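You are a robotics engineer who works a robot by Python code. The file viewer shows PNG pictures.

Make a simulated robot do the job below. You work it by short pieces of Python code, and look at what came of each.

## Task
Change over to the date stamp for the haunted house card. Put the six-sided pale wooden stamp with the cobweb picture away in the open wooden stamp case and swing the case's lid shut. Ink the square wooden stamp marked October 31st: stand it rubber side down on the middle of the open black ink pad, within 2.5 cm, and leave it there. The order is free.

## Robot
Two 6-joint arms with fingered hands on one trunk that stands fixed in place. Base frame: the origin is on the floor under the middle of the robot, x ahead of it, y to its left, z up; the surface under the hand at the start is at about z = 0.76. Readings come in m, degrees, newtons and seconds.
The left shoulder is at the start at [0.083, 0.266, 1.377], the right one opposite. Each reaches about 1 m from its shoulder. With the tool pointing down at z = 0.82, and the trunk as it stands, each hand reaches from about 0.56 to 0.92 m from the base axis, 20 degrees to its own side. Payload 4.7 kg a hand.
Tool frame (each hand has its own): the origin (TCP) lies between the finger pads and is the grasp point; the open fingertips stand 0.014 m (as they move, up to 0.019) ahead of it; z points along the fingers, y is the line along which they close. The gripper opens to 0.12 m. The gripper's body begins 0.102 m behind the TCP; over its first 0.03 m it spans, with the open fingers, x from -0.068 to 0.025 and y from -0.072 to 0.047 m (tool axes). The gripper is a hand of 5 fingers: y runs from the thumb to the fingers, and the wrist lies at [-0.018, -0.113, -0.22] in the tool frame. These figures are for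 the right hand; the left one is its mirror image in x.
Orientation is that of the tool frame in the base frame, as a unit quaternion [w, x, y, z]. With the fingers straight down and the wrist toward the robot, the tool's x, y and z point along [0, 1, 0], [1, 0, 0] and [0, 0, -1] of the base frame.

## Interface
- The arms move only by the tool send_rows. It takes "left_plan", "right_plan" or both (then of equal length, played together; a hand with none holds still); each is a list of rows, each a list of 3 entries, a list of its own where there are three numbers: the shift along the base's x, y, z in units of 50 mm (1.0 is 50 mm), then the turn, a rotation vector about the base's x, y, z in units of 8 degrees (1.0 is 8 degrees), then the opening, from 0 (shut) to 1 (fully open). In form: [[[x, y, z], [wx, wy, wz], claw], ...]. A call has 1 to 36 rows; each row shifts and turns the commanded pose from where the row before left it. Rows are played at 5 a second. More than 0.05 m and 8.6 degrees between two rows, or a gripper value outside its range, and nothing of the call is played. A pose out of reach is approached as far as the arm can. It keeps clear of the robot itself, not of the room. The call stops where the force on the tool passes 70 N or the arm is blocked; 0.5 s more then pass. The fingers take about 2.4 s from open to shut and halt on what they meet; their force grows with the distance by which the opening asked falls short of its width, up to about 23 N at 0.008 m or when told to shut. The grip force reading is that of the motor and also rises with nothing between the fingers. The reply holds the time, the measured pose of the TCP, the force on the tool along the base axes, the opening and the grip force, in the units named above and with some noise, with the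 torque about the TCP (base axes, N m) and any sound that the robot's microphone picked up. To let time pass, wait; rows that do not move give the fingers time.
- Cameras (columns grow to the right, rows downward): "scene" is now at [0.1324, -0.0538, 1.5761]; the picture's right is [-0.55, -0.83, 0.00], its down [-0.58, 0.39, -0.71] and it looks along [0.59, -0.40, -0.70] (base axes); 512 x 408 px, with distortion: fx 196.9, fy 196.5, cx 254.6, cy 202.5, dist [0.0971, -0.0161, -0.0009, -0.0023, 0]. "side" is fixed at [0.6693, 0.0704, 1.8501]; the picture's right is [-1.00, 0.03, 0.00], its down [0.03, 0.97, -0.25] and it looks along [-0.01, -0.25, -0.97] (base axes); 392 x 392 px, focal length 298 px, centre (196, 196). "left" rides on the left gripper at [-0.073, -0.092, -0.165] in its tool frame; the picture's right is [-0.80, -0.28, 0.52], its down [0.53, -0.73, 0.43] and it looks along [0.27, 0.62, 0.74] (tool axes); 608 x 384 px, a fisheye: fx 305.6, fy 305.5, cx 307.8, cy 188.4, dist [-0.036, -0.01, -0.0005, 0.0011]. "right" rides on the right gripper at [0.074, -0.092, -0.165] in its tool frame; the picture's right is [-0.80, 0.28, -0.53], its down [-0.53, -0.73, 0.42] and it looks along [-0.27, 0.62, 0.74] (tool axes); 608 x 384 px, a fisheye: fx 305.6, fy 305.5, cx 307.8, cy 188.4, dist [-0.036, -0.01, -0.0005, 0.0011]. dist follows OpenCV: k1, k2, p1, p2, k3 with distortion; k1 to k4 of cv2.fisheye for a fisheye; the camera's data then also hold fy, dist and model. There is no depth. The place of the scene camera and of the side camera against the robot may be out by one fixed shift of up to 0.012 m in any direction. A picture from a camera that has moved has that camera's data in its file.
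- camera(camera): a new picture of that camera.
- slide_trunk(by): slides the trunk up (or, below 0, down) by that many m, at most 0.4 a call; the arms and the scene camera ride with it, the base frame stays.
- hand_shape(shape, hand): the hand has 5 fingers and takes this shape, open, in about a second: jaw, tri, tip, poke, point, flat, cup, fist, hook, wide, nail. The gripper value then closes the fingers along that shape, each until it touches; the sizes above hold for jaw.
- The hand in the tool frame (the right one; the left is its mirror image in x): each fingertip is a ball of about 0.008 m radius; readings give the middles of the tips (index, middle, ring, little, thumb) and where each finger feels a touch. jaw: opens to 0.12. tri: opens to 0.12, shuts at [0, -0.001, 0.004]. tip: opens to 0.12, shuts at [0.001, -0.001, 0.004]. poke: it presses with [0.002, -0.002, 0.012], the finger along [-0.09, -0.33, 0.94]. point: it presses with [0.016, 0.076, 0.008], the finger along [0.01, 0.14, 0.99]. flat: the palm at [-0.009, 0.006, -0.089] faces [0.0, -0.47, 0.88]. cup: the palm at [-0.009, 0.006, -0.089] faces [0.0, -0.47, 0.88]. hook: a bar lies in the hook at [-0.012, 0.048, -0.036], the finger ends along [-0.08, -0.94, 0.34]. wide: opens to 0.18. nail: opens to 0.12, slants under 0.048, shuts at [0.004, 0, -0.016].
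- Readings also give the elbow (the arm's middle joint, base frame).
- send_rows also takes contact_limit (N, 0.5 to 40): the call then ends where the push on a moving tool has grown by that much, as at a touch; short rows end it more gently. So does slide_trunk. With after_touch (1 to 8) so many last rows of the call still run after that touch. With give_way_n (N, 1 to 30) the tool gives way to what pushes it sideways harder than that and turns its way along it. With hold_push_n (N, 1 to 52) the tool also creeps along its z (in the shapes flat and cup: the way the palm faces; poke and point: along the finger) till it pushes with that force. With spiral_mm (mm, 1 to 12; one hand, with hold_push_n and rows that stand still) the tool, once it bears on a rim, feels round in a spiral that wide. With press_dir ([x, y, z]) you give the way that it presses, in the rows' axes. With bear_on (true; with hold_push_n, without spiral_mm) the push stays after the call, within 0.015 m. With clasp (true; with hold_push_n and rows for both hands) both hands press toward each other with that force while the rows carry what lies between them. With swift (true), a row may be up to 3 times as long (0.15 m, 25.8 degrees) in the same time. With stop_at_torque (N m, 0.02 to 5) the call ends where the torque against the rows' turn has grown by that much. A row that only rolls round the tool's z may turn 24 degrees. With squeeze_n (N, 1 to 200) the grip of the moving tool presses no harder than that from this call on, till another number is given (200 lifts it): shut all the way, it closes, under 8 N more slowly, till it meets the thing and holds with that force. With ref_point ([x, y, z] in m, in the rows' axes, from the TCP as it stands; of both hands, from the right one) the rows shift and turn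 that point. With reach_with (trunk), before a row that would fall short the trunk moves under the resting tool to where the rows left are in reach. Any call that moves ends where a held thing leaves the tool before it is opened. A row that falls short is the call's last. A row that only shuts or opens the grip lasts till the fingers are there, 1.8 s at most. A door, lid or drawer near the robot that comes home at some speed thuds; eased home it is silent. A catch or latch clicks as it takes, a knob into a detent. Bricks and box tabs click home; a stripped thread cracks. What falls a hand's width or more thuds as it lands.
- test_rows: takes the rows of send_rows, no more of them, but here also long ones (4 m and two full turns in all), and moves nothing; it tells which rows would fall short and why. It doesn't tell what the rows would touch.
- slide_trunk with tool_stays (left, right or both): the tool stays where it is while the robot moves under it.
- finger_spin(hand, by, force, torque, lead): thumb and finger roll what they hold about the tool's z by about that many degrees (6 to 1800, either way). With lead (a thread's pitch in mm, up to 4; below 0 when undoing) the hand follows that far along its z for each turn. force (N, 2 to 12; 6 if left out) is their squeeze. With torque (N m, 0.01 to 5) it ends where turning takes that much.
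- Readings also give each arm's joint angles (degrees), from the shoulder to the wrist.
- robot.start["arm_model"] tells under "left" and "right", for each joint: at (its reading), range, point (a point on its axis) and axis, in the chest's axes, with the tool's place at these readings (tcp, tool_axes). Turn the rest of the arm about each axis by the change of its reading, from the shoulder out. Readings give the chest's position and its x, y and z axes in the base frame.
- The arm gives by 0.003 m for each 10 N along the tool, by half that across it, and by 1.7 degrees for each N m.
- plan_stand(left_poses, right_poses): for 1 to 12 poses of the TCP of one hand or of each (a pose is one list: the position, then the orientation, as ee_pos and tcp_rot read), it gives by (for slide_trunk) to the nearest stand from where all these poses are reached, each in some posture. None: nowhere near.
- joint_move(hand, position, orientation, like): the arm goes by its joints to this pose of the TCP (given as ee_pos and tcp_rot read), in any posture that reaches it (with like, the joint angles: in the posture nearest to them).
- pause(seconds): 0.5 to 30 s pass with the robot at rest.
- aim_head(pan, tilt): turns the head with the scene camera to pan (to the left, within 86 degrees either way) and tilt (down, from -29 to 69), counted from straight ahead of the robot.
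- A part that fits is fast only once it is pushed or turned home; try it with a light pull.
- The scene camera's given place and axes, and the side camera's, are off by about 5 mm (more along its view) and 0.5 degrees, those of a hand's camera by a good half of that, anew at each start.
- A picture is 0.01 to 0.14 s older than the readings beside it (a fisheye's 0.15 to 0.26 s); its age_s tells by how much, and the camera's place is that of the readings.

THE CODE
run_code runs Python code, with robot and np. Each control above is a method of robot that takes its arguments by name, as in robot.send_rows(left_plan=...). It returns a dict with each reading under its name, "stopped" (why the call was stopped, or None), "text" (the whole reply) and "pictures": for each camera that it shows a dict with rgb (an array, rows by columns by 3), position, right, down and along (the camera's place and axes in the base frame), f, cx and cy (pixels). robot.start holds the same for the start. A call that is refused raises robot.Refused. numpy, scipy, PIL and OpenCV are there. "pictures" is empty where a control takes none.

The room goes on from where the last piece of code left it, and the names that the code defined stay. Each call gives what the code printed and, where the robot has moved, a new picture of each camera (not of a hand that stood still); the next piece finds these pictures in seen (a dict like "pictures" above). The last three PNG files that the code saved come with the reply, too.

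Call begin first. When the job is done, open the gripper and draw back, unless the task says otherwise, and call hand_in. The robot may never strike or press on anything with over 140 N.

Request:
begin()

```text
The code runs in /workdir/runs/start0.
clock: 0.0
left_ee_pos: [0.7287, 0.265, 1.032]
left_tcp_rot: [-0.001, 0.708, 0.707, 0.0]
left_contact_force: [-0.2, -0.5, -0.6]
left_ft_torque: [-0.01, 0.0, 0.01]
left_finger_gap: 0.1198
left_grip_force: 0.1
left_shape: jaw
left_fingertips: [[-0.0066, 0.0681, 0.0039], [0.0128, 0.0677, 0.0048], [0.0335, 0.0695, 0.0002], [0.0513, 0.0672, -0.0216], [0.0001, -0.0683, 0.0024]]
left_joint angles: [35.5, 14.6, 0.0, 99.1, 11.2, -96.1, 11.7]
left_elbow: [0.3578, 0.3467, 1.058]
right_ee_pos: [0.3926, -0.5139, 1.0324]
right_tcp_rot: [-0.001, 0.706, 0.708, 0.0]
right_contact_force: [0.0, 0.1, 0.5]
right_ft_torque: [0.05, -0.01, -0.01]
right_finger_gap: 0.1194
right_grip_force: 0.1
right_shape: jaw
right_fingertips: [[0.0074, 0.0686, 0.0038], [-0.0134, 0.0685, 0.0053], [-0.0331, 0.0695, -0.0001], [-0.0509, 0.067, -0.022], [-0.0001, -0.0691, 0.0033]]
right_joint angles: [-32.3, 94.7, 0.0, 134.4, 34.7, -39.8, 64.2]
right_elbow: [0.0376, -0.6917, 1.409]
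trunk travel left (down, up): [-0.85, 0.09]
chest position: [0.0035, -0.0014, 1.3732]
chest axes: [[1.0, 0.0, -0.0031], [0.0, 1.0, 0.0015], [0.0031, -0.0015, 1.0]]
head pan, tilt: [-33.6, 44.3]
at 0 s; pictures: scene, right, left, side
```

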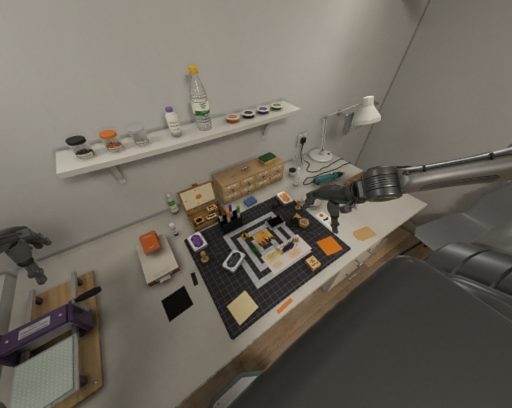

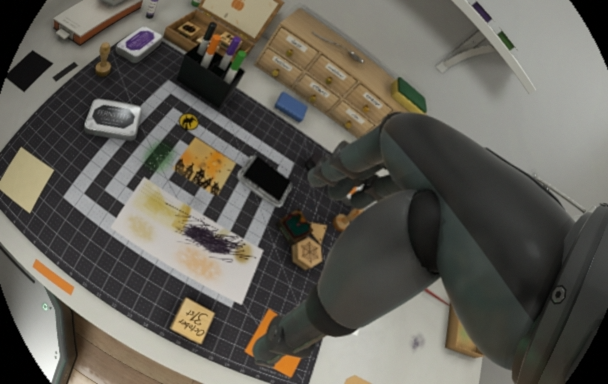

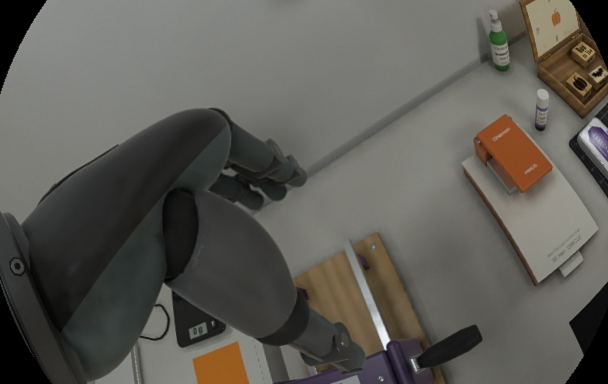

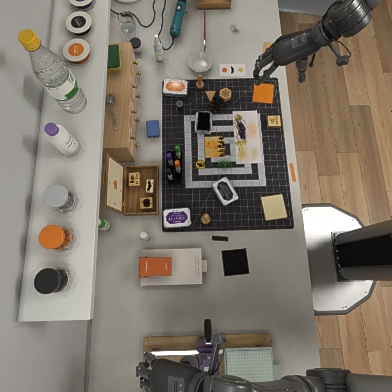

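```python
import numpy as np, cv2
from PIL import Image
print(robot.start.keys())
for k,v in robot.start['pictures'].items():
    print(k,{a:(b if a!='rgb' else b.shape) for a,b in v.items()})
def crop(pic,x0,y0,x1,y1,s,name):
    im=Image.fromarray(pic['rgb']).crop((x0,y0,x1,y1)).resize((int((x1-x0)*s),int((y1-y0)*s)),Image.LANCZOS)
    im.save(name)
P=robot.start['pictures']
crop(P['side'],90,50,310,250,5,'a.png')
crop(P['scene'],160,140,380,340,5,'b.png')
crop(P['right'],100,0,400,384,3,'c.png')
print(robot.start['arm_model'])
```

```text
dict_keys(['stopped', 'text', 'clock', 'left_ee_pos', 'left_tcp_rot', 'left_contact_force', 'left_ft_torque', 'left_finger_gap', 'left_grip_force', 'left_shape', 'left_fingertips', 'left_joint angles', 'left_elbow', 'right_ee_pos', 'right_tcp_rot', 'right_contact_force', 'right_ft_torque', 'right_finger_gap', 'right_grip_force', 'right_shape', 'right_fingertips', 'right_joint angles', 'right_elbow', 'trunk travel left (down, up)', 'chest position', 'chest axes', 'head pan, tilt', 'pictures', 'arm_model'])
scene {'position': array([ 0.1324, -0.0538,  1.5761]), 'right': array([-5.540e-01, -8.325e-01,  5.000e-04]), 'down': array([-0.5833,  0.3877, -0.7137]), 'along': array([ 0.594 , -0.3957, -0.7004]), 'f': 196.9, 'cx': 254.6, 'cy': 202.5, 'fy': 196.5, 'dist': array([ 0.0971, -0.0161, -0.0009, -0.0023,  0.    ]), 'model': 'radial', 'age_s': 0.025, 'rgb': (408, 512, 3)}
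right {'position': array([ 0.3015, -0.441 ,  1.1981]), 'right': array([ 0.282 , -0.8042,  0.5233]), 'down': array([-0.7328, -0.5325, -0.4235]), 'along': array([ 0.6193, -0.2641, -0.7395]), 'f': 305.6, 'cx': 307.8, 'cy': 188.4, 'fy': 305.5, 'dist': array([-0.036 , -0.01  , -0.0005,  0.0011]), 'model': 'fisheye', 'age_s': 0.168, 'rgb': (384, 608, 3)}
left {'position': array([0.6373, 0.1899, 1.1972]), 'right': array([-0.2795, -0.8032, -0.5261]), 'down': array([-0.733 ,  0.5324, -0.4234]), 'along': array([ 0.6202,  0.2672, -0.7375]), 'f': 305.6, 'cx': 307.8, 'cy': 188.4, 'fy': 305.5, 'dist': array([-0.036 , -0.01  , -0.0005,  0.0011]), 'model': 'fisheye', 'age_s': 0.174, 'rgb': (384, 608, 3)}
side {'position': array([0.6693, 0.0704, 1.8501]), 'right': array([-0.9997,  0.0263,  0.    ]), 'down': array([ 0.0255,  0.9681, -0.2495]), 'along': array([-0.0066, -0.2494, -0.9684]), 'f': 297.5, 'cx': 196.0, 'cy': 196.0, 'age_s': 0.044, 'rgb': (392, 392, 3)}
{'left': {'at': [35.48, 14.63, 0.0, 99.13, 11.16, -96.13, 11.67], 'range': [[-66.0, 170.0], [-23.0, 147.0], [0.0, 0.0], [2.0, 144.0], [-164.0, 164.0], [-115.0, 115.0], [-172.0, 172.0]], 'point': [[0.0657, 0.1933, 0.0003], [0.0787, 0.2677, 0.0041], [0.1532, 0.2928, -0.0969], [0.3536, 0.346, -0.3146], [0.4505, 0.3306, -0.2665], [0.6078, 0.2863, -0.1168], [0.6412, 0.2862, -0.1605]], 'axis': [[0.0009, -0.9558, -0.2941], [0.8126, -0.1707, 0.5573], [0.0, 0.0, 0.0], [-0.0251, -0.9655, -0.2591], [-0.7099, 0.1997, -0.6754], [-0.1609, -0.9796, -0.1206], [-0.606, 0.0016, 0.7955]], 'slides': [False, False, False, False, False, False, False], 'tcp': [0.7224, 0.2681, -0.3364], 'tool_axes': [[0.0, 1.0, -0.002], [1.0, 0.0, 0.0052], [0.0052, -0.002, -1.0]]}, 'right': {'at': [-32.34, 94.7, 0.0, 134.39, 34.74, -39.81, 64.22], 'range': [[-66.0, 170.0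], [-23.0, 147.0], [0.0, 0.0], [2.0, 144.0], [-164.0, 164.0], [-115.0, 115.0], [-172.0, 172.0]], 'point': [[0.0657, -0.1892, 0.0008], [0.0537, -0.2638, 0.0042], [0.0389, -0.3901, 0.0189], [0.0316, -0.6901, 0.0369], [0.1197, -0.6564, -0.0182], [0.2718, -0.5285, -0.1166], [0.3051, -0.5285, -0.1604]], 'axis': [[-0.0009, -0.9549, 0.2969], [-0.8465, 0.1588, 0.5081], [0.0, 0.0, 0.0], [0.5196, 0.0385, 0.8536], [0.6861, 0.5767, -0.4436], [0.7172, -0.4334, 0.5457], [0.6054, -0.0004, -0.7959]], 'slides': [False, False, False, False, False, False, False], 'tcp': [0.3862, -0.5108, -0.3364], 'tool_axes': [[-0.0011, 1.0, -0.0013], [1.0, 0.0011, 0.0045], [0.0045, -0.0013, -1.0]]}}
at 0 s; pictures: a.png, b.png, c.png
```

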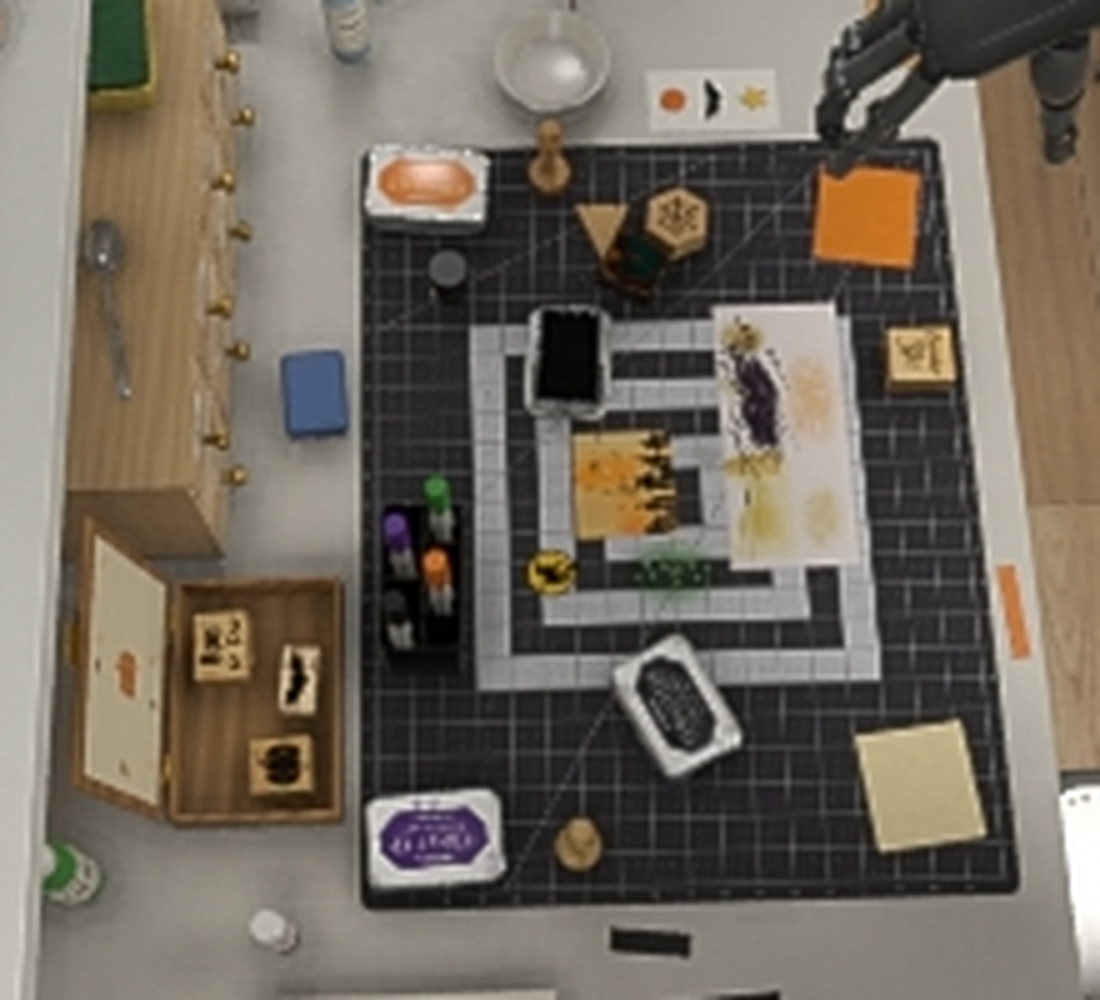

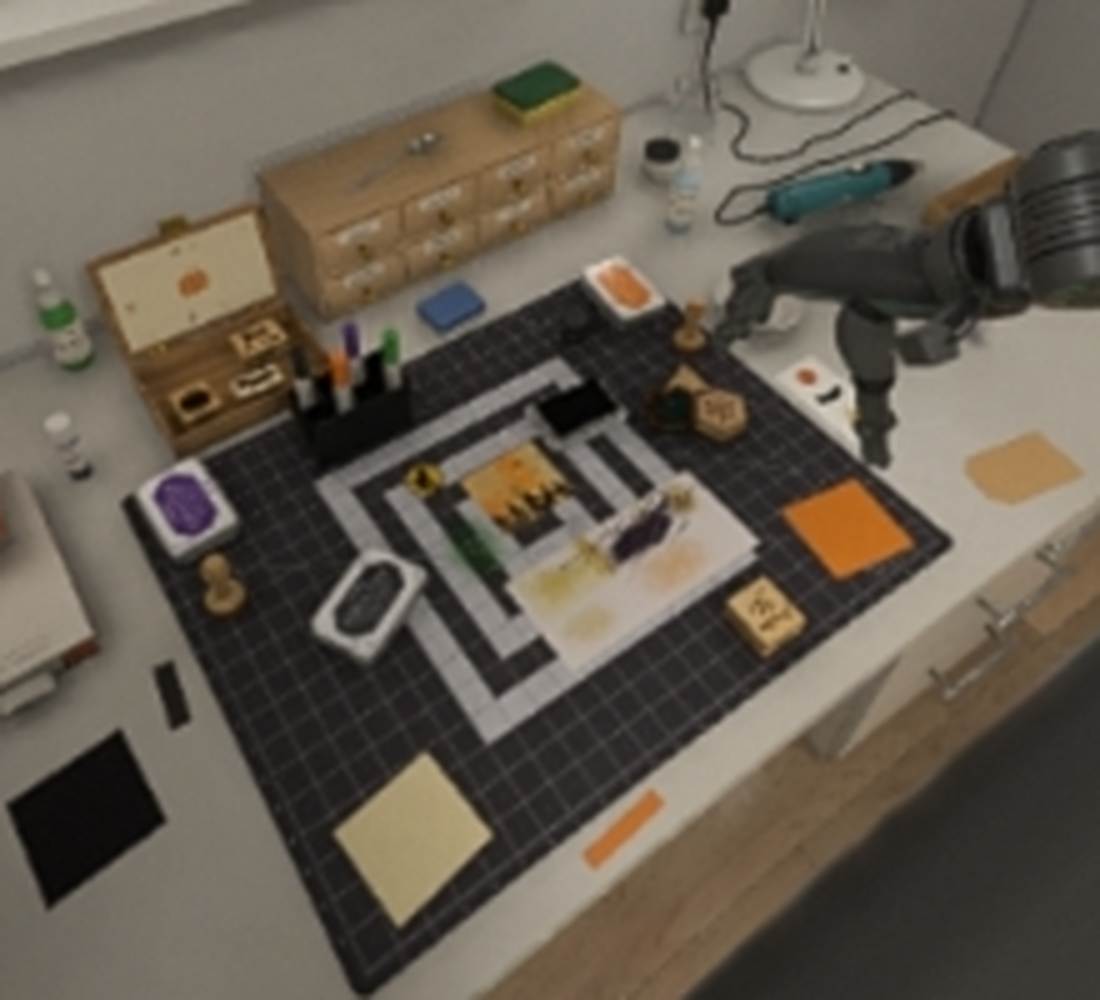

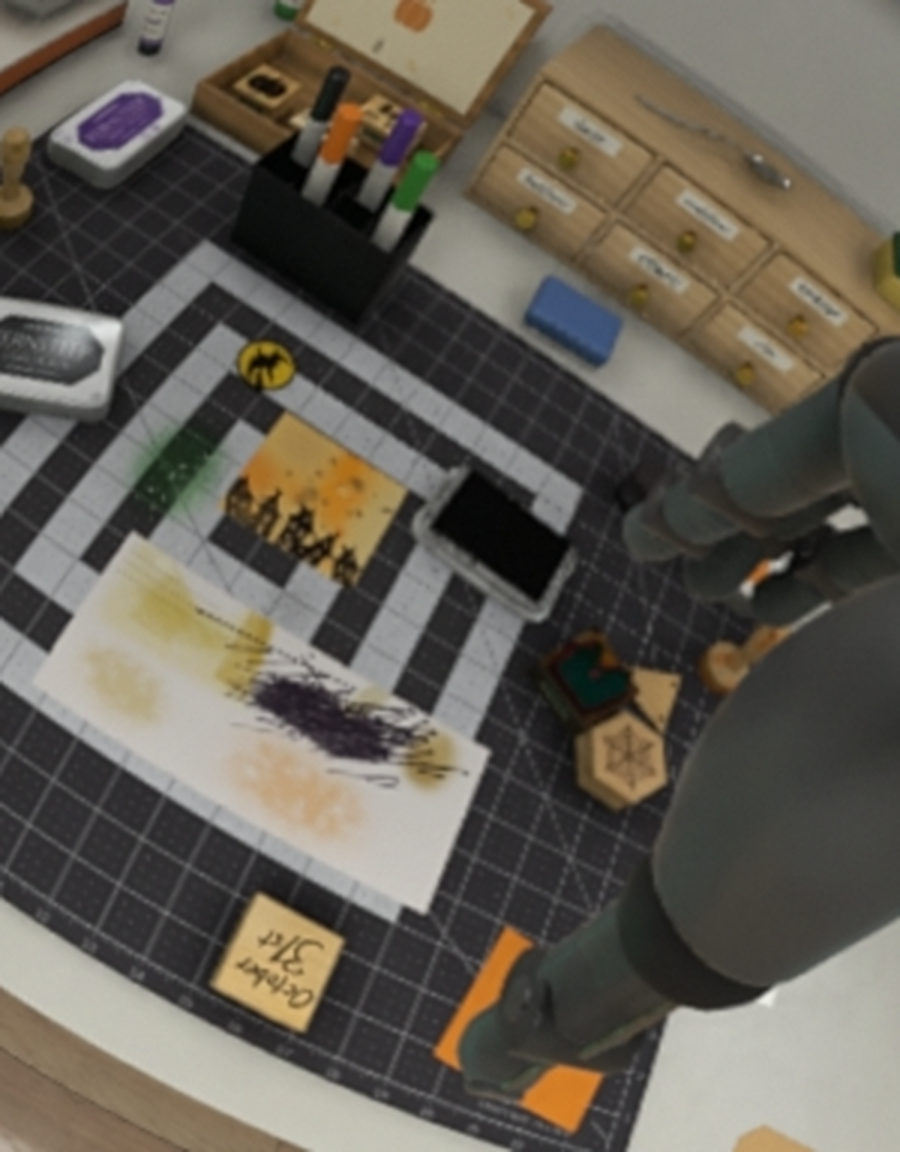

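```python
from scipy.spatial.transform import Rotation as Rot
def Kof(p): return np.array([[p['f'],0,p['cx']],[0,p.get('fy',p['f']),p['cy']],[0,0,1.]])
def Rof(p):
    R=np.array([p['right'],p['down'],p['along']],float)
    u,s,vt=np.linalg.svd(R); return u@vt
def ray(p,u,v):
    pt=np.array([[[u,v]]],float)
    m=p.get('model')
    if m=='fisheye': n=cv2.fisheye.undistortPoints(pt,Kof(p),np.array(p['dist'],float))[0,0]
    elif m=='radial': n=cv2.undistortPointsIter(pt,Kof(p),np.array(p['dist'],float),None,None,(3,100,1e-9))[0,0]
    else: n=np.array([(u-p['cx'])/p['f'],(v-p['cy'])/p['f']])
    d=Rof(p).T@np.array([n[0],n[1],1.]); return np.array(p['position'],float),d/np.linalg.norm(d)
def onz(p,u,v,z):
    o,d=ray(p,u,v); return o+d*(z-o[2])/d[2]
def proj(p,X):
    X=np.atleast_2d(np.array(X,float)); c=(X-p['position'])@Rof(p).T
    m=p.get('model'); K=Kof(p)
    if m=='fisheye':
        r=np.hypot(c[:,0],c[:,1]); th=np.arctan2(r,c[:,2]); k=p['dist']
        td=th*(1+k[0]*th**2+k[1]*th**4+k[2]*th**6+k[3]*th**8)
        x=c[:,0]/np.maximum(r,1e-9)*td; y=c[:,1]/np.maximum(r,1e-9)*td
    else:
        x=c[:,0]/c[:,2]; y=c[:,1]/c[:,2]
        if m=='radial':
            k1,k2,p1,p2,k3=p['dist']; r2=x*x+y*y; g=1+k1*r2+k2*r2**2+k3*r2**3
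            x,y=x*g+2*p1*x*y+p2*(r2+2*x*x), y*g+p1*(r2+2*y*y)+2*p2*x*y
    return np.stack([K[0,0]*x+K[0,2],K[1,1]*y+K[1,2]],1)
def tri(obs):
    A=np.zeros((3,3));b=np.zeros(3);rs=[]
    for p,u,v in obs:
        o,d=ray(p,u,v); M=np.eye(3)-np.outer(d,d); A+=M;b+=M@o; rs.append((o,M))
    X=np.linalg.solve(A,b); return X,[round(float(np.linalg.norm(M@(X-o))),4) for o,M in rs]
def ortho(p,xc,yc,z,half,name=None,N=900,grid=0.02):
    # top view: picture up = +x, picture left = +y
    t=(np.arange(N)+.5)/N*2*half-half
    Y,X=np.meshgrid(yc-t,xc-t)
    uv=proj(p,np.stack([X.ravel(),Y.ravel(),np.full(N*N,z)],1)).astype(np.float32)
    im=cv2.remap(p['rgb'],uv[:,0].reshape(N,N),uv[:,1].reshape(N,N),cv2.INTER_CUBIC)
    im=(255*(im/255.)**0.75).astype(np.uint8).copy()
    if grid:
        for g in np.arange(np.ceil((xc-half)/grid),(xc+half)/grid):
            r=int((xc+half-g*grid)/(2*half)*N); cv2.line(im,(0,r),(12,r),(0,255,255),1); cv2.putText(im,'%.2f'%(g*grid),(14,r+4),0,0.4,(0,255,255),1)
            for h in np.arange(np.ceil((yc-half)/grid),(yc+half)/grid):
                c=int((yc+half-h*grid)/(2*half)*N); cv2.circle(im,(c,r),1,(0,255,255),-1)
        for h in np.arange(np.ceil((yc-half)/grid),(yc+half)/grid):
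            c=int((yc+half-h*grid)/(2*half)*N); cv2.line(im,(c,0),(c,12),(0,255,255),1); cv2.putText(im,'%.2f'%(h*grid),(c-18,24),0,0.4,(0,255,255),1)
    if name: Image.fromarray(im).save(name)
    return im
np.set_printoptions(precision=4,suppress=True)
S,C,R_=P['side'],P['scene'],P['right']
def s5(u,v): return (S,90+u/5-.5,50+v/5-.5)
def c5(u,v): return (C,160+u/5-.5,140+v/5-.5)
def r3(u,v): return (R_,100+u/3-.5,v/3-.5)
print('hex',tri([s5(677,215),c5(722,410),r3(627,755)]))
print('date',tri([s5(920,353),c5(768,608),r3(280,963)]))
print('pad',tri([s5(569,356),c5(577,405),r3(503,533)]))
print('yellow',tri([s5(551,572),c5(423,479),r3(266,364)]))
print('paper corner',tri([s5(713,307),c5(688,474),r3(490,750)]))
print('green pen',tri([s5(437,487),c5(390,336),r3(427,160)]))
print('purple pen',tri([s5(395,523),c5(351,328),r3(412,116)]))
print('orange pen',tri([s5(435,558),c5(337,356),r3(349,110)]))
print('pumpkin stamp',tri([s5(282,765),c5(196,401),r3(266,85)]))
print('lid corner R',tri([s5(86,520),c5(262,200),r3(550,8)]))
ortho(S,0.65,-0.35,0.765,0.33,'a.png',N=1100,grid=0.05)
ortho(R_,0.6,-0.45,0.785,0.2,'b.png',N=1100,grid=0.04)
```

```text
hex (array([ 0.5345, -0.6273,  0.7944]), [0.001, 0.0039, 0.0044])
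date (array([ 0.3508, -0.5014,  0.7985]), [0.0025, 0.0036, 0.0037])
pad (array([ 0.6259, -0.5127,  0.7833]), [0.0014, 0.0061, 0.0051])
yellow (array([ 0.6458, -0.3368,  0.7666]), [0.0016, 0.0056, 0.0044])
paper corner (array([ 0.5066, -0.5603,  0.7691]), [0.0003, 0.0028, 0.0026])
green pen (array([ 0.7259, -0.353 ,  0.8954]), [0.0016, 0.004, 0.0029])
purple pen (array([ 0.7546, -0.3261,  0.8967]), [0.0013, 0.0042, 0.0033])
orange pen (array([ 0.7272, -0.2979,  0.8975]), [0.002, 0.0052, 0.0047])
pumpkin stamp (array([ 0.8467, -0.1838,  0.7904]), [0.0012, 0.0047, 0.0037])
lid corner R (array([ 0.9608, -0.3286,  0.9147]), [0.0022, 0.0061, 0.0042])
at 0 s; pictures: a.png, b.png
```

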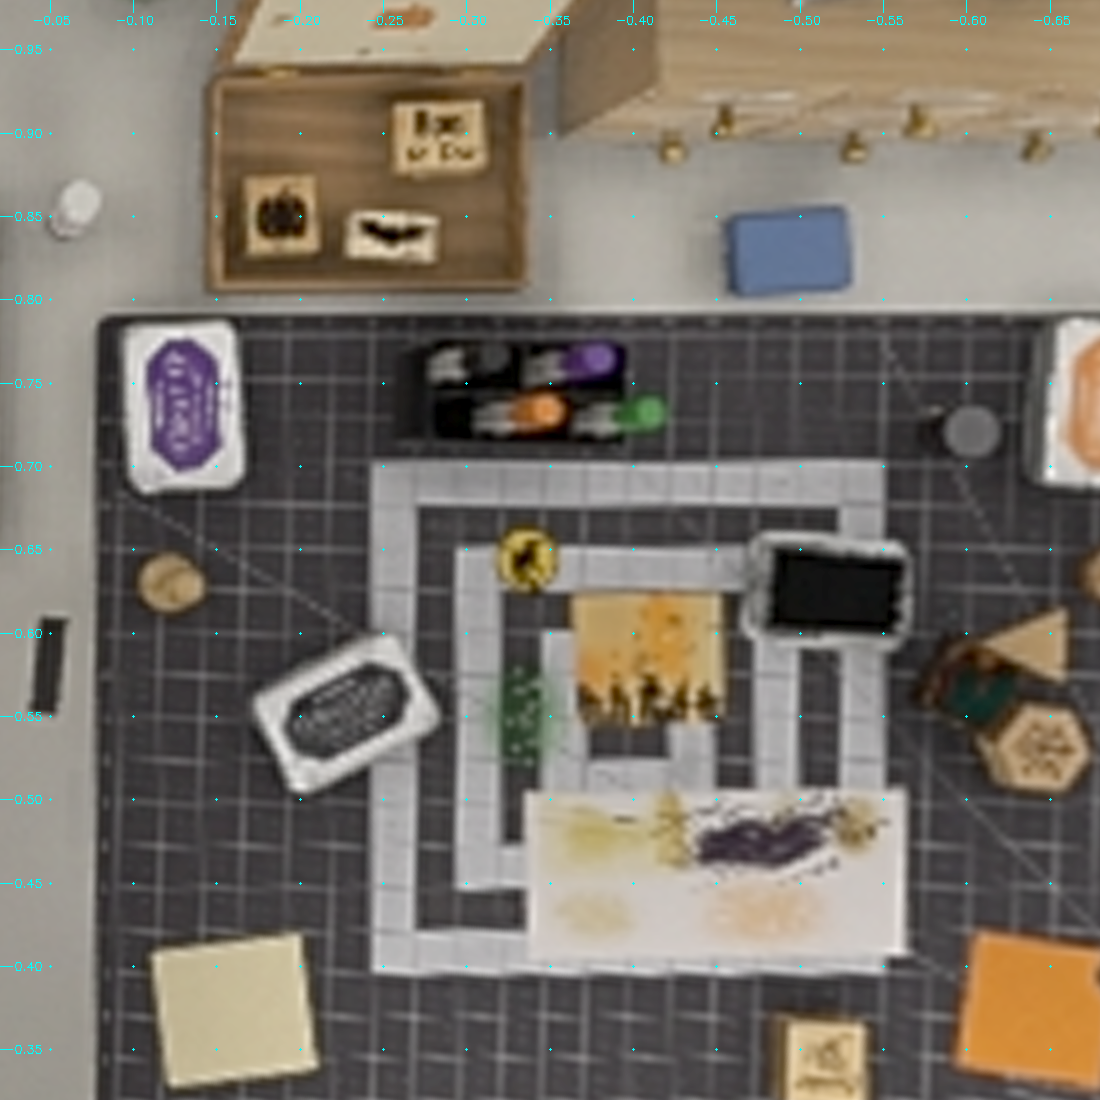

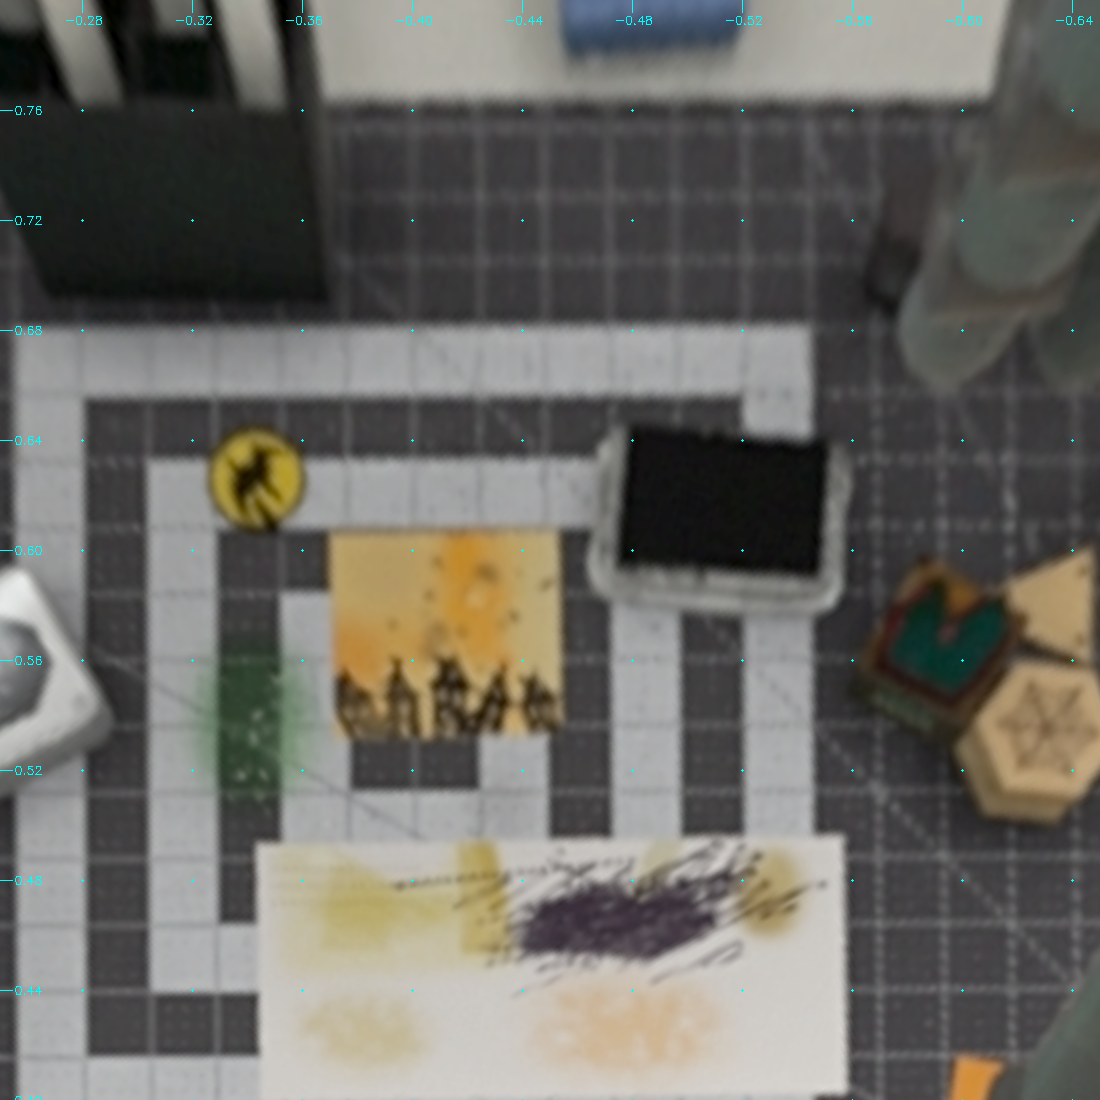

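```python
print('shelf corner front',tri([(C,57,173),(S,89,321)]))
print('shelf corner back',tri([(C,56,151),(S,19,321)]))
last={'r':robot.start}
def q2R(q): return Rot.from_quat([q[1],q[2],q[3],q[0]])
def R2q(R):
    q=R.as_quat(); return [float(q[3]),float(q[0]),float(q[1]),float(q[2])]
DOWN=Rot.from_matrix(np.array([[0,1,0],[1,0,0],[0,0,-1.]]).T)
def ori(yaw=0,pitch=0,roll=0):
    # yaw about base z; pitch>0 tilts fingers forward (away from robot); roll about the forward axis
    return Rot.from_euler('z',yaw,degrees=True)*Rot.from_euler('y',-pitch,degrees=True)*Rot.from_euler('x',roll,degrees=True)*DOWN
claw={'left':1.0,'right':1.0}
def pose(h):
    r=last['r']; return np.array(r[h+'_ee_pos'],float),q2R(r[h+'_tcp_rot'])
def mkrows(h,wps,step=0.03,astep=6,c=None):
    p,R=pose(h); rows=[]
    cl=claw[h] if c is None else c
    for (p2,R2) in wps:
        p2=np.array(p2,float) if p2 is not None else p; R2=R2 if R2 is not None else R
        d=p2-p; w=(R2*R.inv()).as_rotvec(degrees=True)
        n=max(1,int(np.ceil(max(np.linalg.norm(d)/step,np.linalg.norm(w)/astep))))
        rows+=[[list(map(float,d/n/0.05)),list(map(float,w/n/8)),float(cl)] for _ in range(n)]
        p,R=p2,R2
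    return rows
def show(r,h):
    print('t',r['clock'],'stopped',r['stopped'],'pos',r[h+'_ee_pos'],'rot',r[h+'_tcp_rot'],'F',r[h+'_contact_force'],'T',r[h+'_ft_torque'],'gap',r[h+'_finger_gap'],'grip',r[h+'_grip_force'])
    print('   joints',r[h+'_joint angles'],'elbow',r[h+'_elbow'])
    known=('clock','left_','right_','trunk travel','chest','head pan')
    for l in r['text'].split('\n'):
        if l and (not l.startswith(known) or 'touch' in l): print('   >',l)
def send(h,rows,**kw):
    r=None
    for i in range(0,len(rows),36):
        r=robot.send_rows(**{h+'_plan':rows[i:i+36]},**kw); last['r']=r; claw[h]=rows[min(i+35,len(rows)-1)][2]
        if r['stopped']: break
    show(r,h); return r
def go(h,p=None,R=None,step=0.03,astep=6,c=None,**kw):
    return send(h,mkrows(h,[(p,R)],step,astep,c),**kw)
def path(h,wps,step=0.03,astep=6,c=None,**kw):
    return send(h,mkrows(h,wps,step,astep,c),**kw)
def test(h,wps,step=0.05,astep=8):
    rows=mkrows(h,wps,step,astep)
    if len(rows)>36: rows=mkrows(h,wps,10,170)
    r=robot.test_rows(**{h+'_plan':rows}); print(r['text']); return r
def cam(n):
    r=robot.camera(camera=n); return r['pictures'][n]
test('right',[((0.44,-0.64,0.93),ori(0))])
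go('right',(0.44,-0.64,0.93),ori(0))
V={}
V['a']=cam('right')
crop(V['a'],150,50,450,384,3,'a.png')
```

```text
shelf corner front (array([0.8936, 0.1576, 1.1907]), [0.0038, 0.0038])
shelf corner back (array([1.0357, 0.1548, 1.1944]), [0.0022, 0.0022])
every row is in reach
right fingertips at the last pose, as now bent (base frame): [[0.506, -0.632, 0.928], [0.506, -0.652, 0.927], [0.507, -0.672, 0.932], [0.505, -0.69, 0.954], [0.369, -0.639, 0.929]]
t 2.6 stopped None pos [0.4362, -0.6377, 0.9311] rot [-0.002, 0.706, 0.708, 0.001] F [0.4, 0.5, -0.2] T [0.02, 0.0, 0.01] gap 0.1195 grip 0.0
   joints [-20.5, 72.1, 0.0, 105.1, 60.7, -39.0, 13.2] elbow [0.0056, -0.6718, 1.2491]
   > right joints allow a turn about the tool's z of: [90.0, -110.0]
at 3 s; pictures: scene, right, side, a.png
```

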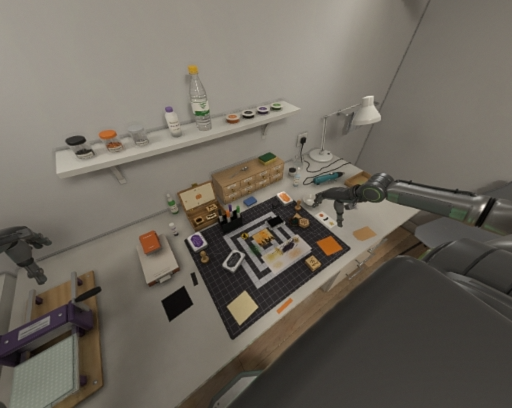

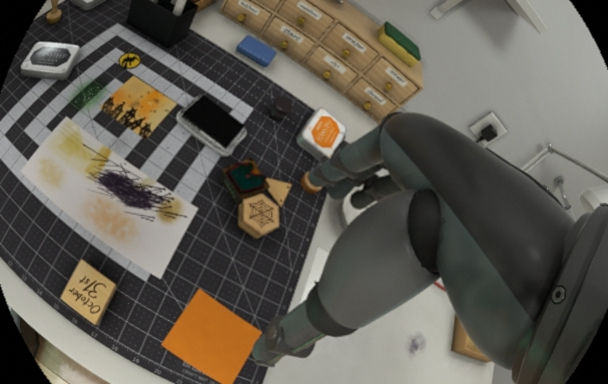

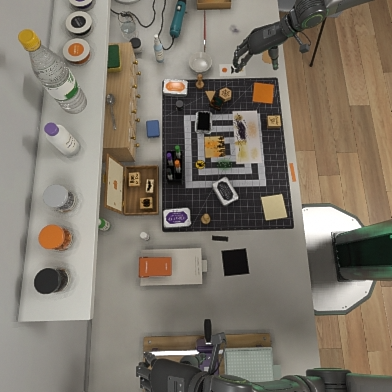

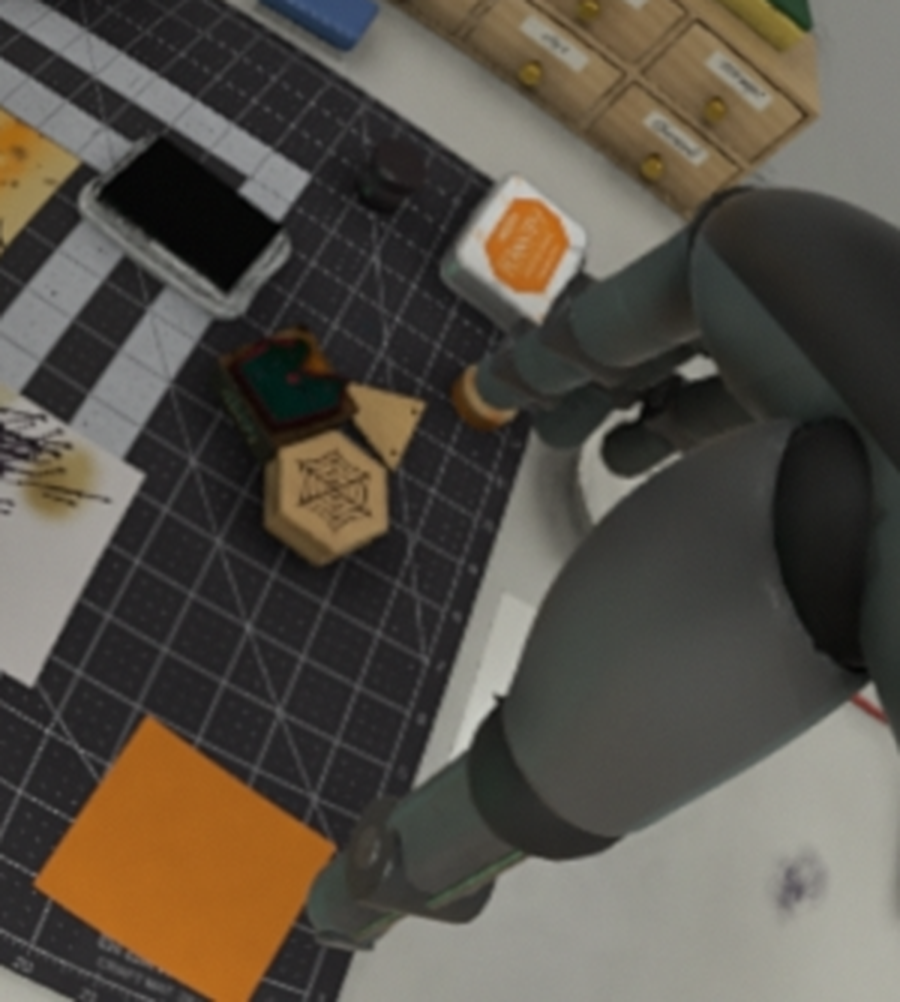

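```python
def still(h,n=2):
    return send(h,[[[0,0,0],[0,0,0],claw[h]]]*n)
go('right',(0.58,-0.70,0.92),ori(0))
still('right')
V['b']=cam('right')
go('right',(0.58,-0.58,0.92),ori(0))
still('right')
V['c']=cam('right')
def zoom(p,X,half,s,name=None,gam=0.75):
    u,v=proj(p,X)[0]; x0=int(round(u-half)); y0=int(round(v-half))
    im=Image.fromarray(p['rgb']).crop((x0,y0,x0+2*half,y0+2*half)).resize((2*half*s,2*half*s),Image.BICUBIC)
    im=(255*(np.array(im)/255.)**gam).astype(np.uint8).copy()
    for g in range((x0//10+1)*10,x0+2*half,10):
        c=int((g-x0+.5)*s); cv2.line(im,(c,0),(c,8),(0,255,255),1); cv2.putText(im,str(g),(c-12,20),0,0.38,(0,255,255),1)
    for g in range((y0//10+1)*10,y0+2*half,10):
        c=int((g-y0+.5)*s); cv2.line(im,(0,c),(8,c),(0,255,255),1); cv2.putText(im,str(g),(10,c+4),0,0.38,(0,255,255),1)
    if name: Image.fromarray(im).save(name)
    print(name,'origin',x0,y0,'scale',s)
    return lambda a,b:(p,x0+a/s-.5,y0+b/s-.5)
H=(0.545,-0.62,0.79)
za=zoom(V['a'],H,55,8,'a.png'); zb=zoom(V['b'],H,55,8,'b.png'); zc=zoom(V['c'],H,55,8,'c.png')
```

```text
t 4.4 stopped None pos [0.583, -0.7011, 0.922] rot [-0.003, 0.709, 0.705, -0.002] F [0.1, 0.1, -0.7] T [0.01, -0.01, 0.01] gap 0.1195 grip 0.0
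   joints [8.1, 59.2, 0.0, 75.3, 65.7, -53.9, -12.3] elbow [0.1498, -0.6295, 1.1647]
   > right joints allow a turn about the tool's z of: [160.0, -60.0]
t 5.0 stopped None pos [0.5833, -0.7016, 0.9215] rot [0.0, 0.709, 0.705, -0.002] F [-0.6, -0.5, 0.0] T [0.06, -0.01, 0.02] gap 0.1195 grip 0.1
   joints [8.0, 59.2, 0.0, 75.3, 65.7, -53.5, -12.4] elbow [0.1504, -0.6326, 1.162]
   > right joints allow a turn about the tool's z of: [160.0, -60.0]
t 6.7 stopped None pos [0.5786, -0.5809, 0.9218] rot [0.002, 0.707, 0.707, 0.001] F [-0.1, -0.9, -0.6] T [-0.02, 0.03, -0.01] gap 0.1195 grip 0.1
   joints [4.8, 52.6, 0.0, 95.7, 48.8, -60.7, 6.7] elbow [0.1312, -0.6057, 1.1174]
   > right joints allow a turn about the tool's z of: [90.0, -110.0]
t 7.2 stopped None pos [0.5787, -0.5811, 0.9214] rot [0.001, 0.707, 0.707, 0.0] F [0.3, 0.6, 0.3] T [0.03, -0.05, -0.02] gap 0.1195 grip 0.2
   joints [4.8, 52.5, 0.0, 95.5, 48.9, -60.7, 6.6] elbow [0.133, -0.6063, 1.1169]
   > right joints allow a turn about the tool's z of: [90.0, -110.0]
a.png origin 202 144 scale 8
b.png origin 97 220 scale 8
c.png origin 205 273 scale 8
at 7 s; pictures: scene, right, side, a.png, b.png, c.png
```

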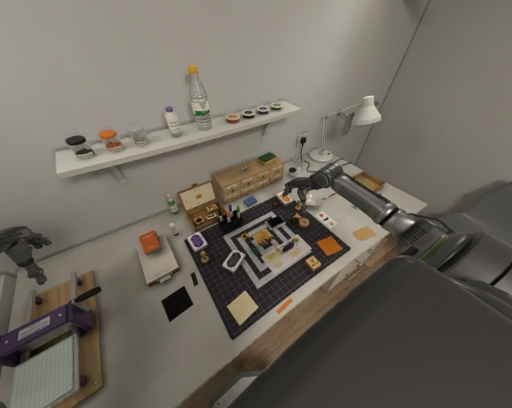

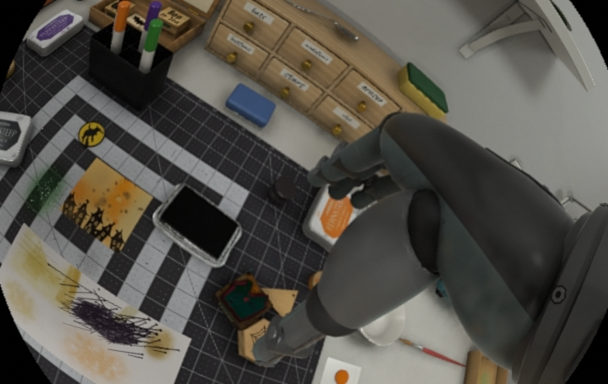

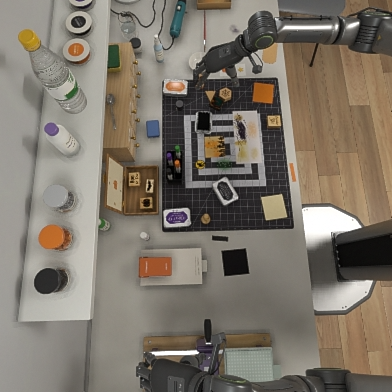

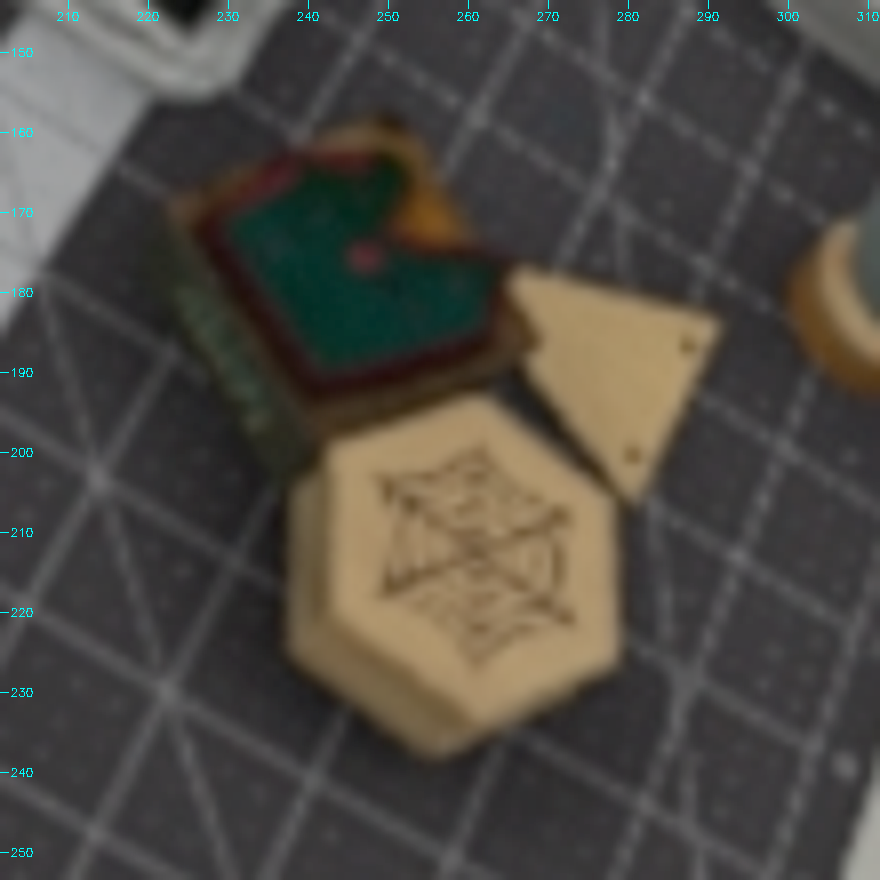

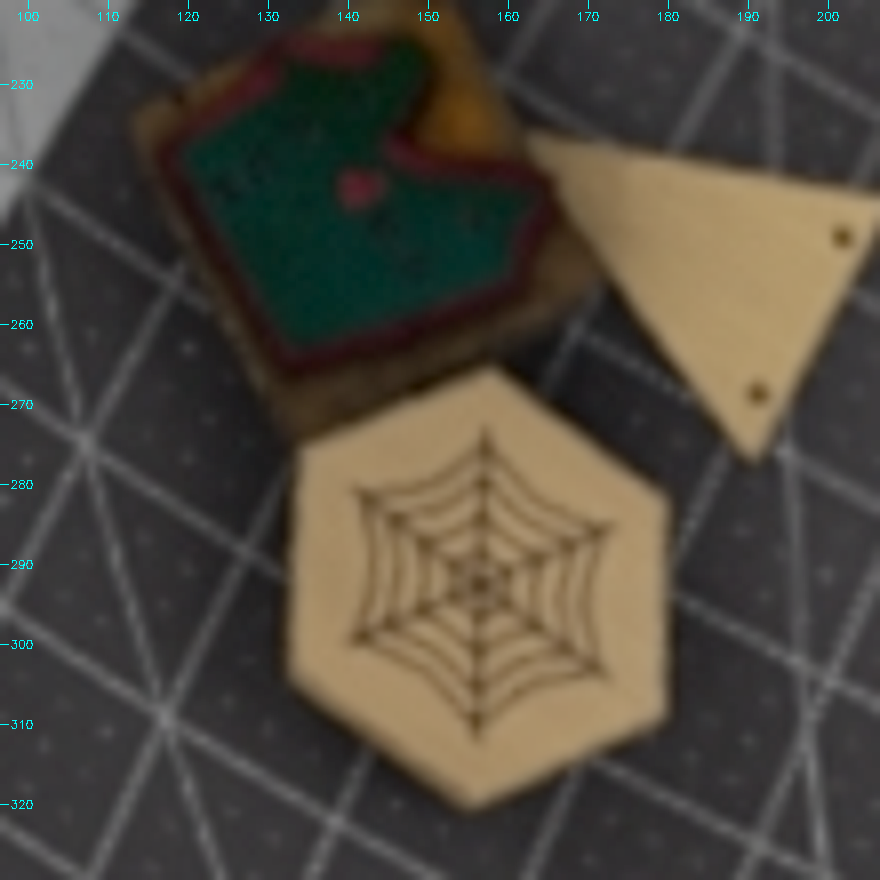

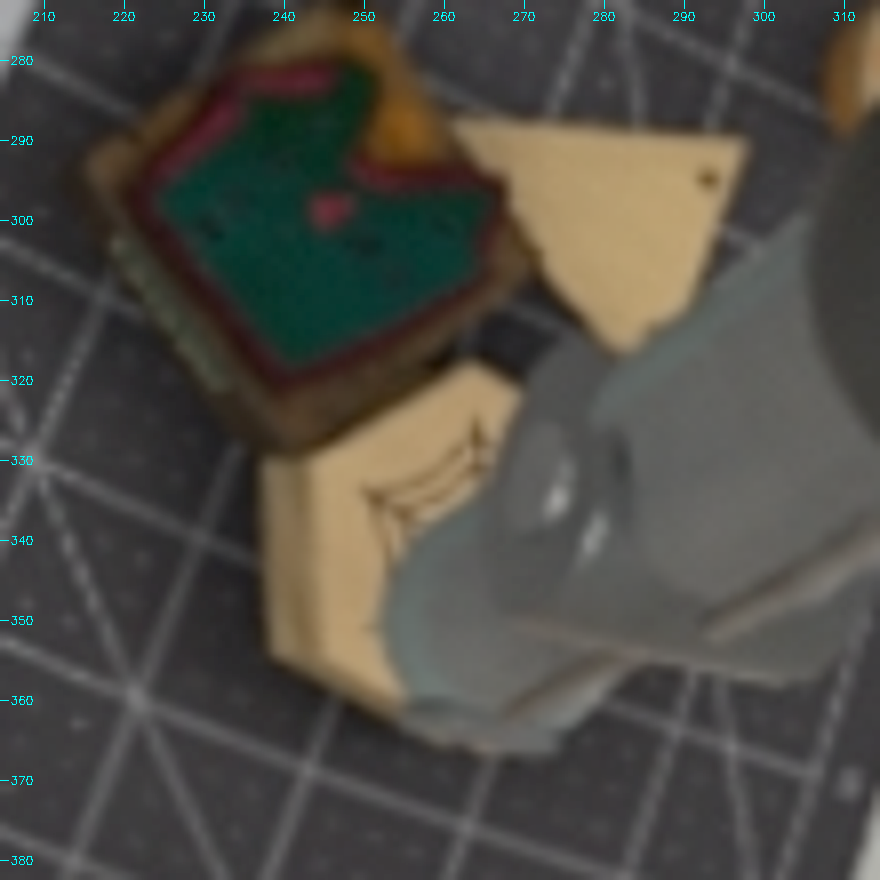

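```python
A=[(478,394),(618,500),(622,658),(480,733),(330,612),(329,444)]
B=[(490,364),(671,500),(671,713),(472,812),(288,677),(299,447)]
HX=[]
for a,b in zip(A,B):
    X,e=tri([za(*a),zb(*b)]); HX.append(X); print(X,e)
HX=np.array(HX); print(HX.mean(0))
print('centre',tri([za(473,553),zb(481,584)]))
print('dot',tri([za(366,258),zb(361,187),zc(329,210)]))
print('dark corner',tri([za(172,205),zb(133,118),zc(85,160)]))
print('dark corner2',tri([za(541,345),zb(603,283),zc(540,270)]))
print('tri hole',tri([za(688,345),zb(843,236),zc(709,179)]))
print('mat cross',tri([za(166,692),zb(165,717),zc(136,700)]))
print('mat cross',tri([za(98,481),zb(86,441),zc(37,465)]))
ortho(V['b'],0.55,-0.63,HX[:,2].mean(),0.08,'a.png',grid=0.01)
```

```text
[ 0.5573 -0.621   0.7875] [0.0007, 0.0007]
[ 0.5541 -0.6483  0.7879] [0.0007, 0.0007]
[ 0.5303 -0.6593  0.787 ] [0.0005, 0.0005]
[ 0.5065 -0.643   0.7877] [0.0009, 0.0009]
[ 0.5096 -0.6159  0.7894] [0.0, 0.0]
[ 0.5354 -0.6046  0.7868] [0.0002, 0.0002]
[ 0.5322 -0.632   0.7877]
centre (array([ 0.5328, -0.6318,  0.7862]), [0.0002, 0.0002])
dot (array([ 0.5683, -0.5957,  0.7862]), [0.0004, 0.0003, 0.0002])
dark corner (array([ 0.56  , -0.5651,  0.7812]), [0.0007, 0.0004, 0.0004])
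dark corner2 (array([ 0.5759, -0.6281,  0.7814]), [0.0002, 0.0003, 0.0003])
tri hole (array([ 0.6045, -0.6545,  0.7661]), [0.0006, 0.0005, 0.0004])
mat cross (array([ 0.4976, -0.603 ,  0.7628]), [0.0002, 0.0002, 0.0003])
mat cross (array([ 0.5226, -0.5782,  0.7629]), [0.0007, 0.001, 0.0005])
at 7 s; pictures: a.png
```

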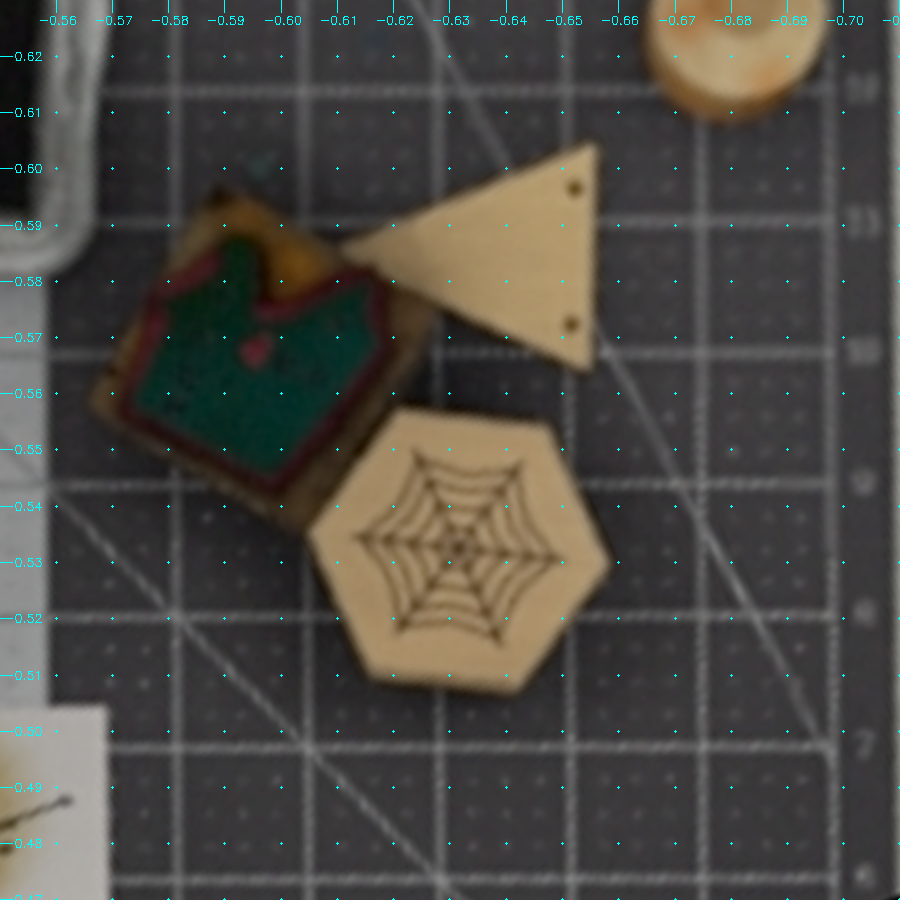

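```python
wps=[((0.62,-0.50,1.0),ori(0)),((0.78,-0.36,0.98),ori(0))]
test('right',wps)
path('right',wps)
still('right')
V['d']=cam('right')
zd=zoom(V['d'],(0.87,-0.24,0.80),90,5,'a.png')
```

```text
every row is in reach
right fingertips at the last pose, as now bent (base frame): [[0.848, -0.352, 0.974], [0.848, -0.372, 0.973], [0.849, -0.392, 0.978], [0.847, -0.41, 1.0], [0.711, -0.359, 0.975]]
t 10.4 stopped None pos [0.7804, -0.3603, 0.9782] rot [0.001, 0.707, 0.707, -0.001] F [-0.4, -0.7, 0.8] T [0.0, 0.0, 0.01] gap 0.1195 grip 0.1
   joints [36.0, 23.3, 0.0, 81.8, 20.0, -79.8, 7.2] elbow [0.3576, -0.4036, 1.0802]
   > right joints allow a turn about the tool's z of: [120.0, -80.0]
t 11.1 stopped None pos [0.7804, -0.3601, 0.9777] rot [0.001, 0.707, 0.707, 0.0] F [-1.2, 0.5, 0.5] T [0.01, 0.02, -0.04] gap 0.1195 grip 0.0
   joints [35.9, 23.3, 0.0, 81.8, 20.0, -79.7, 7.2] elbow [0.3567, -0.4044, 1.0804]
   > right joints allow a turn about the tool's z of: [120.0, -80.0]
a.png origin 83 89 scale 5
at 11 s; pictures: scene, right, side, a.png
```

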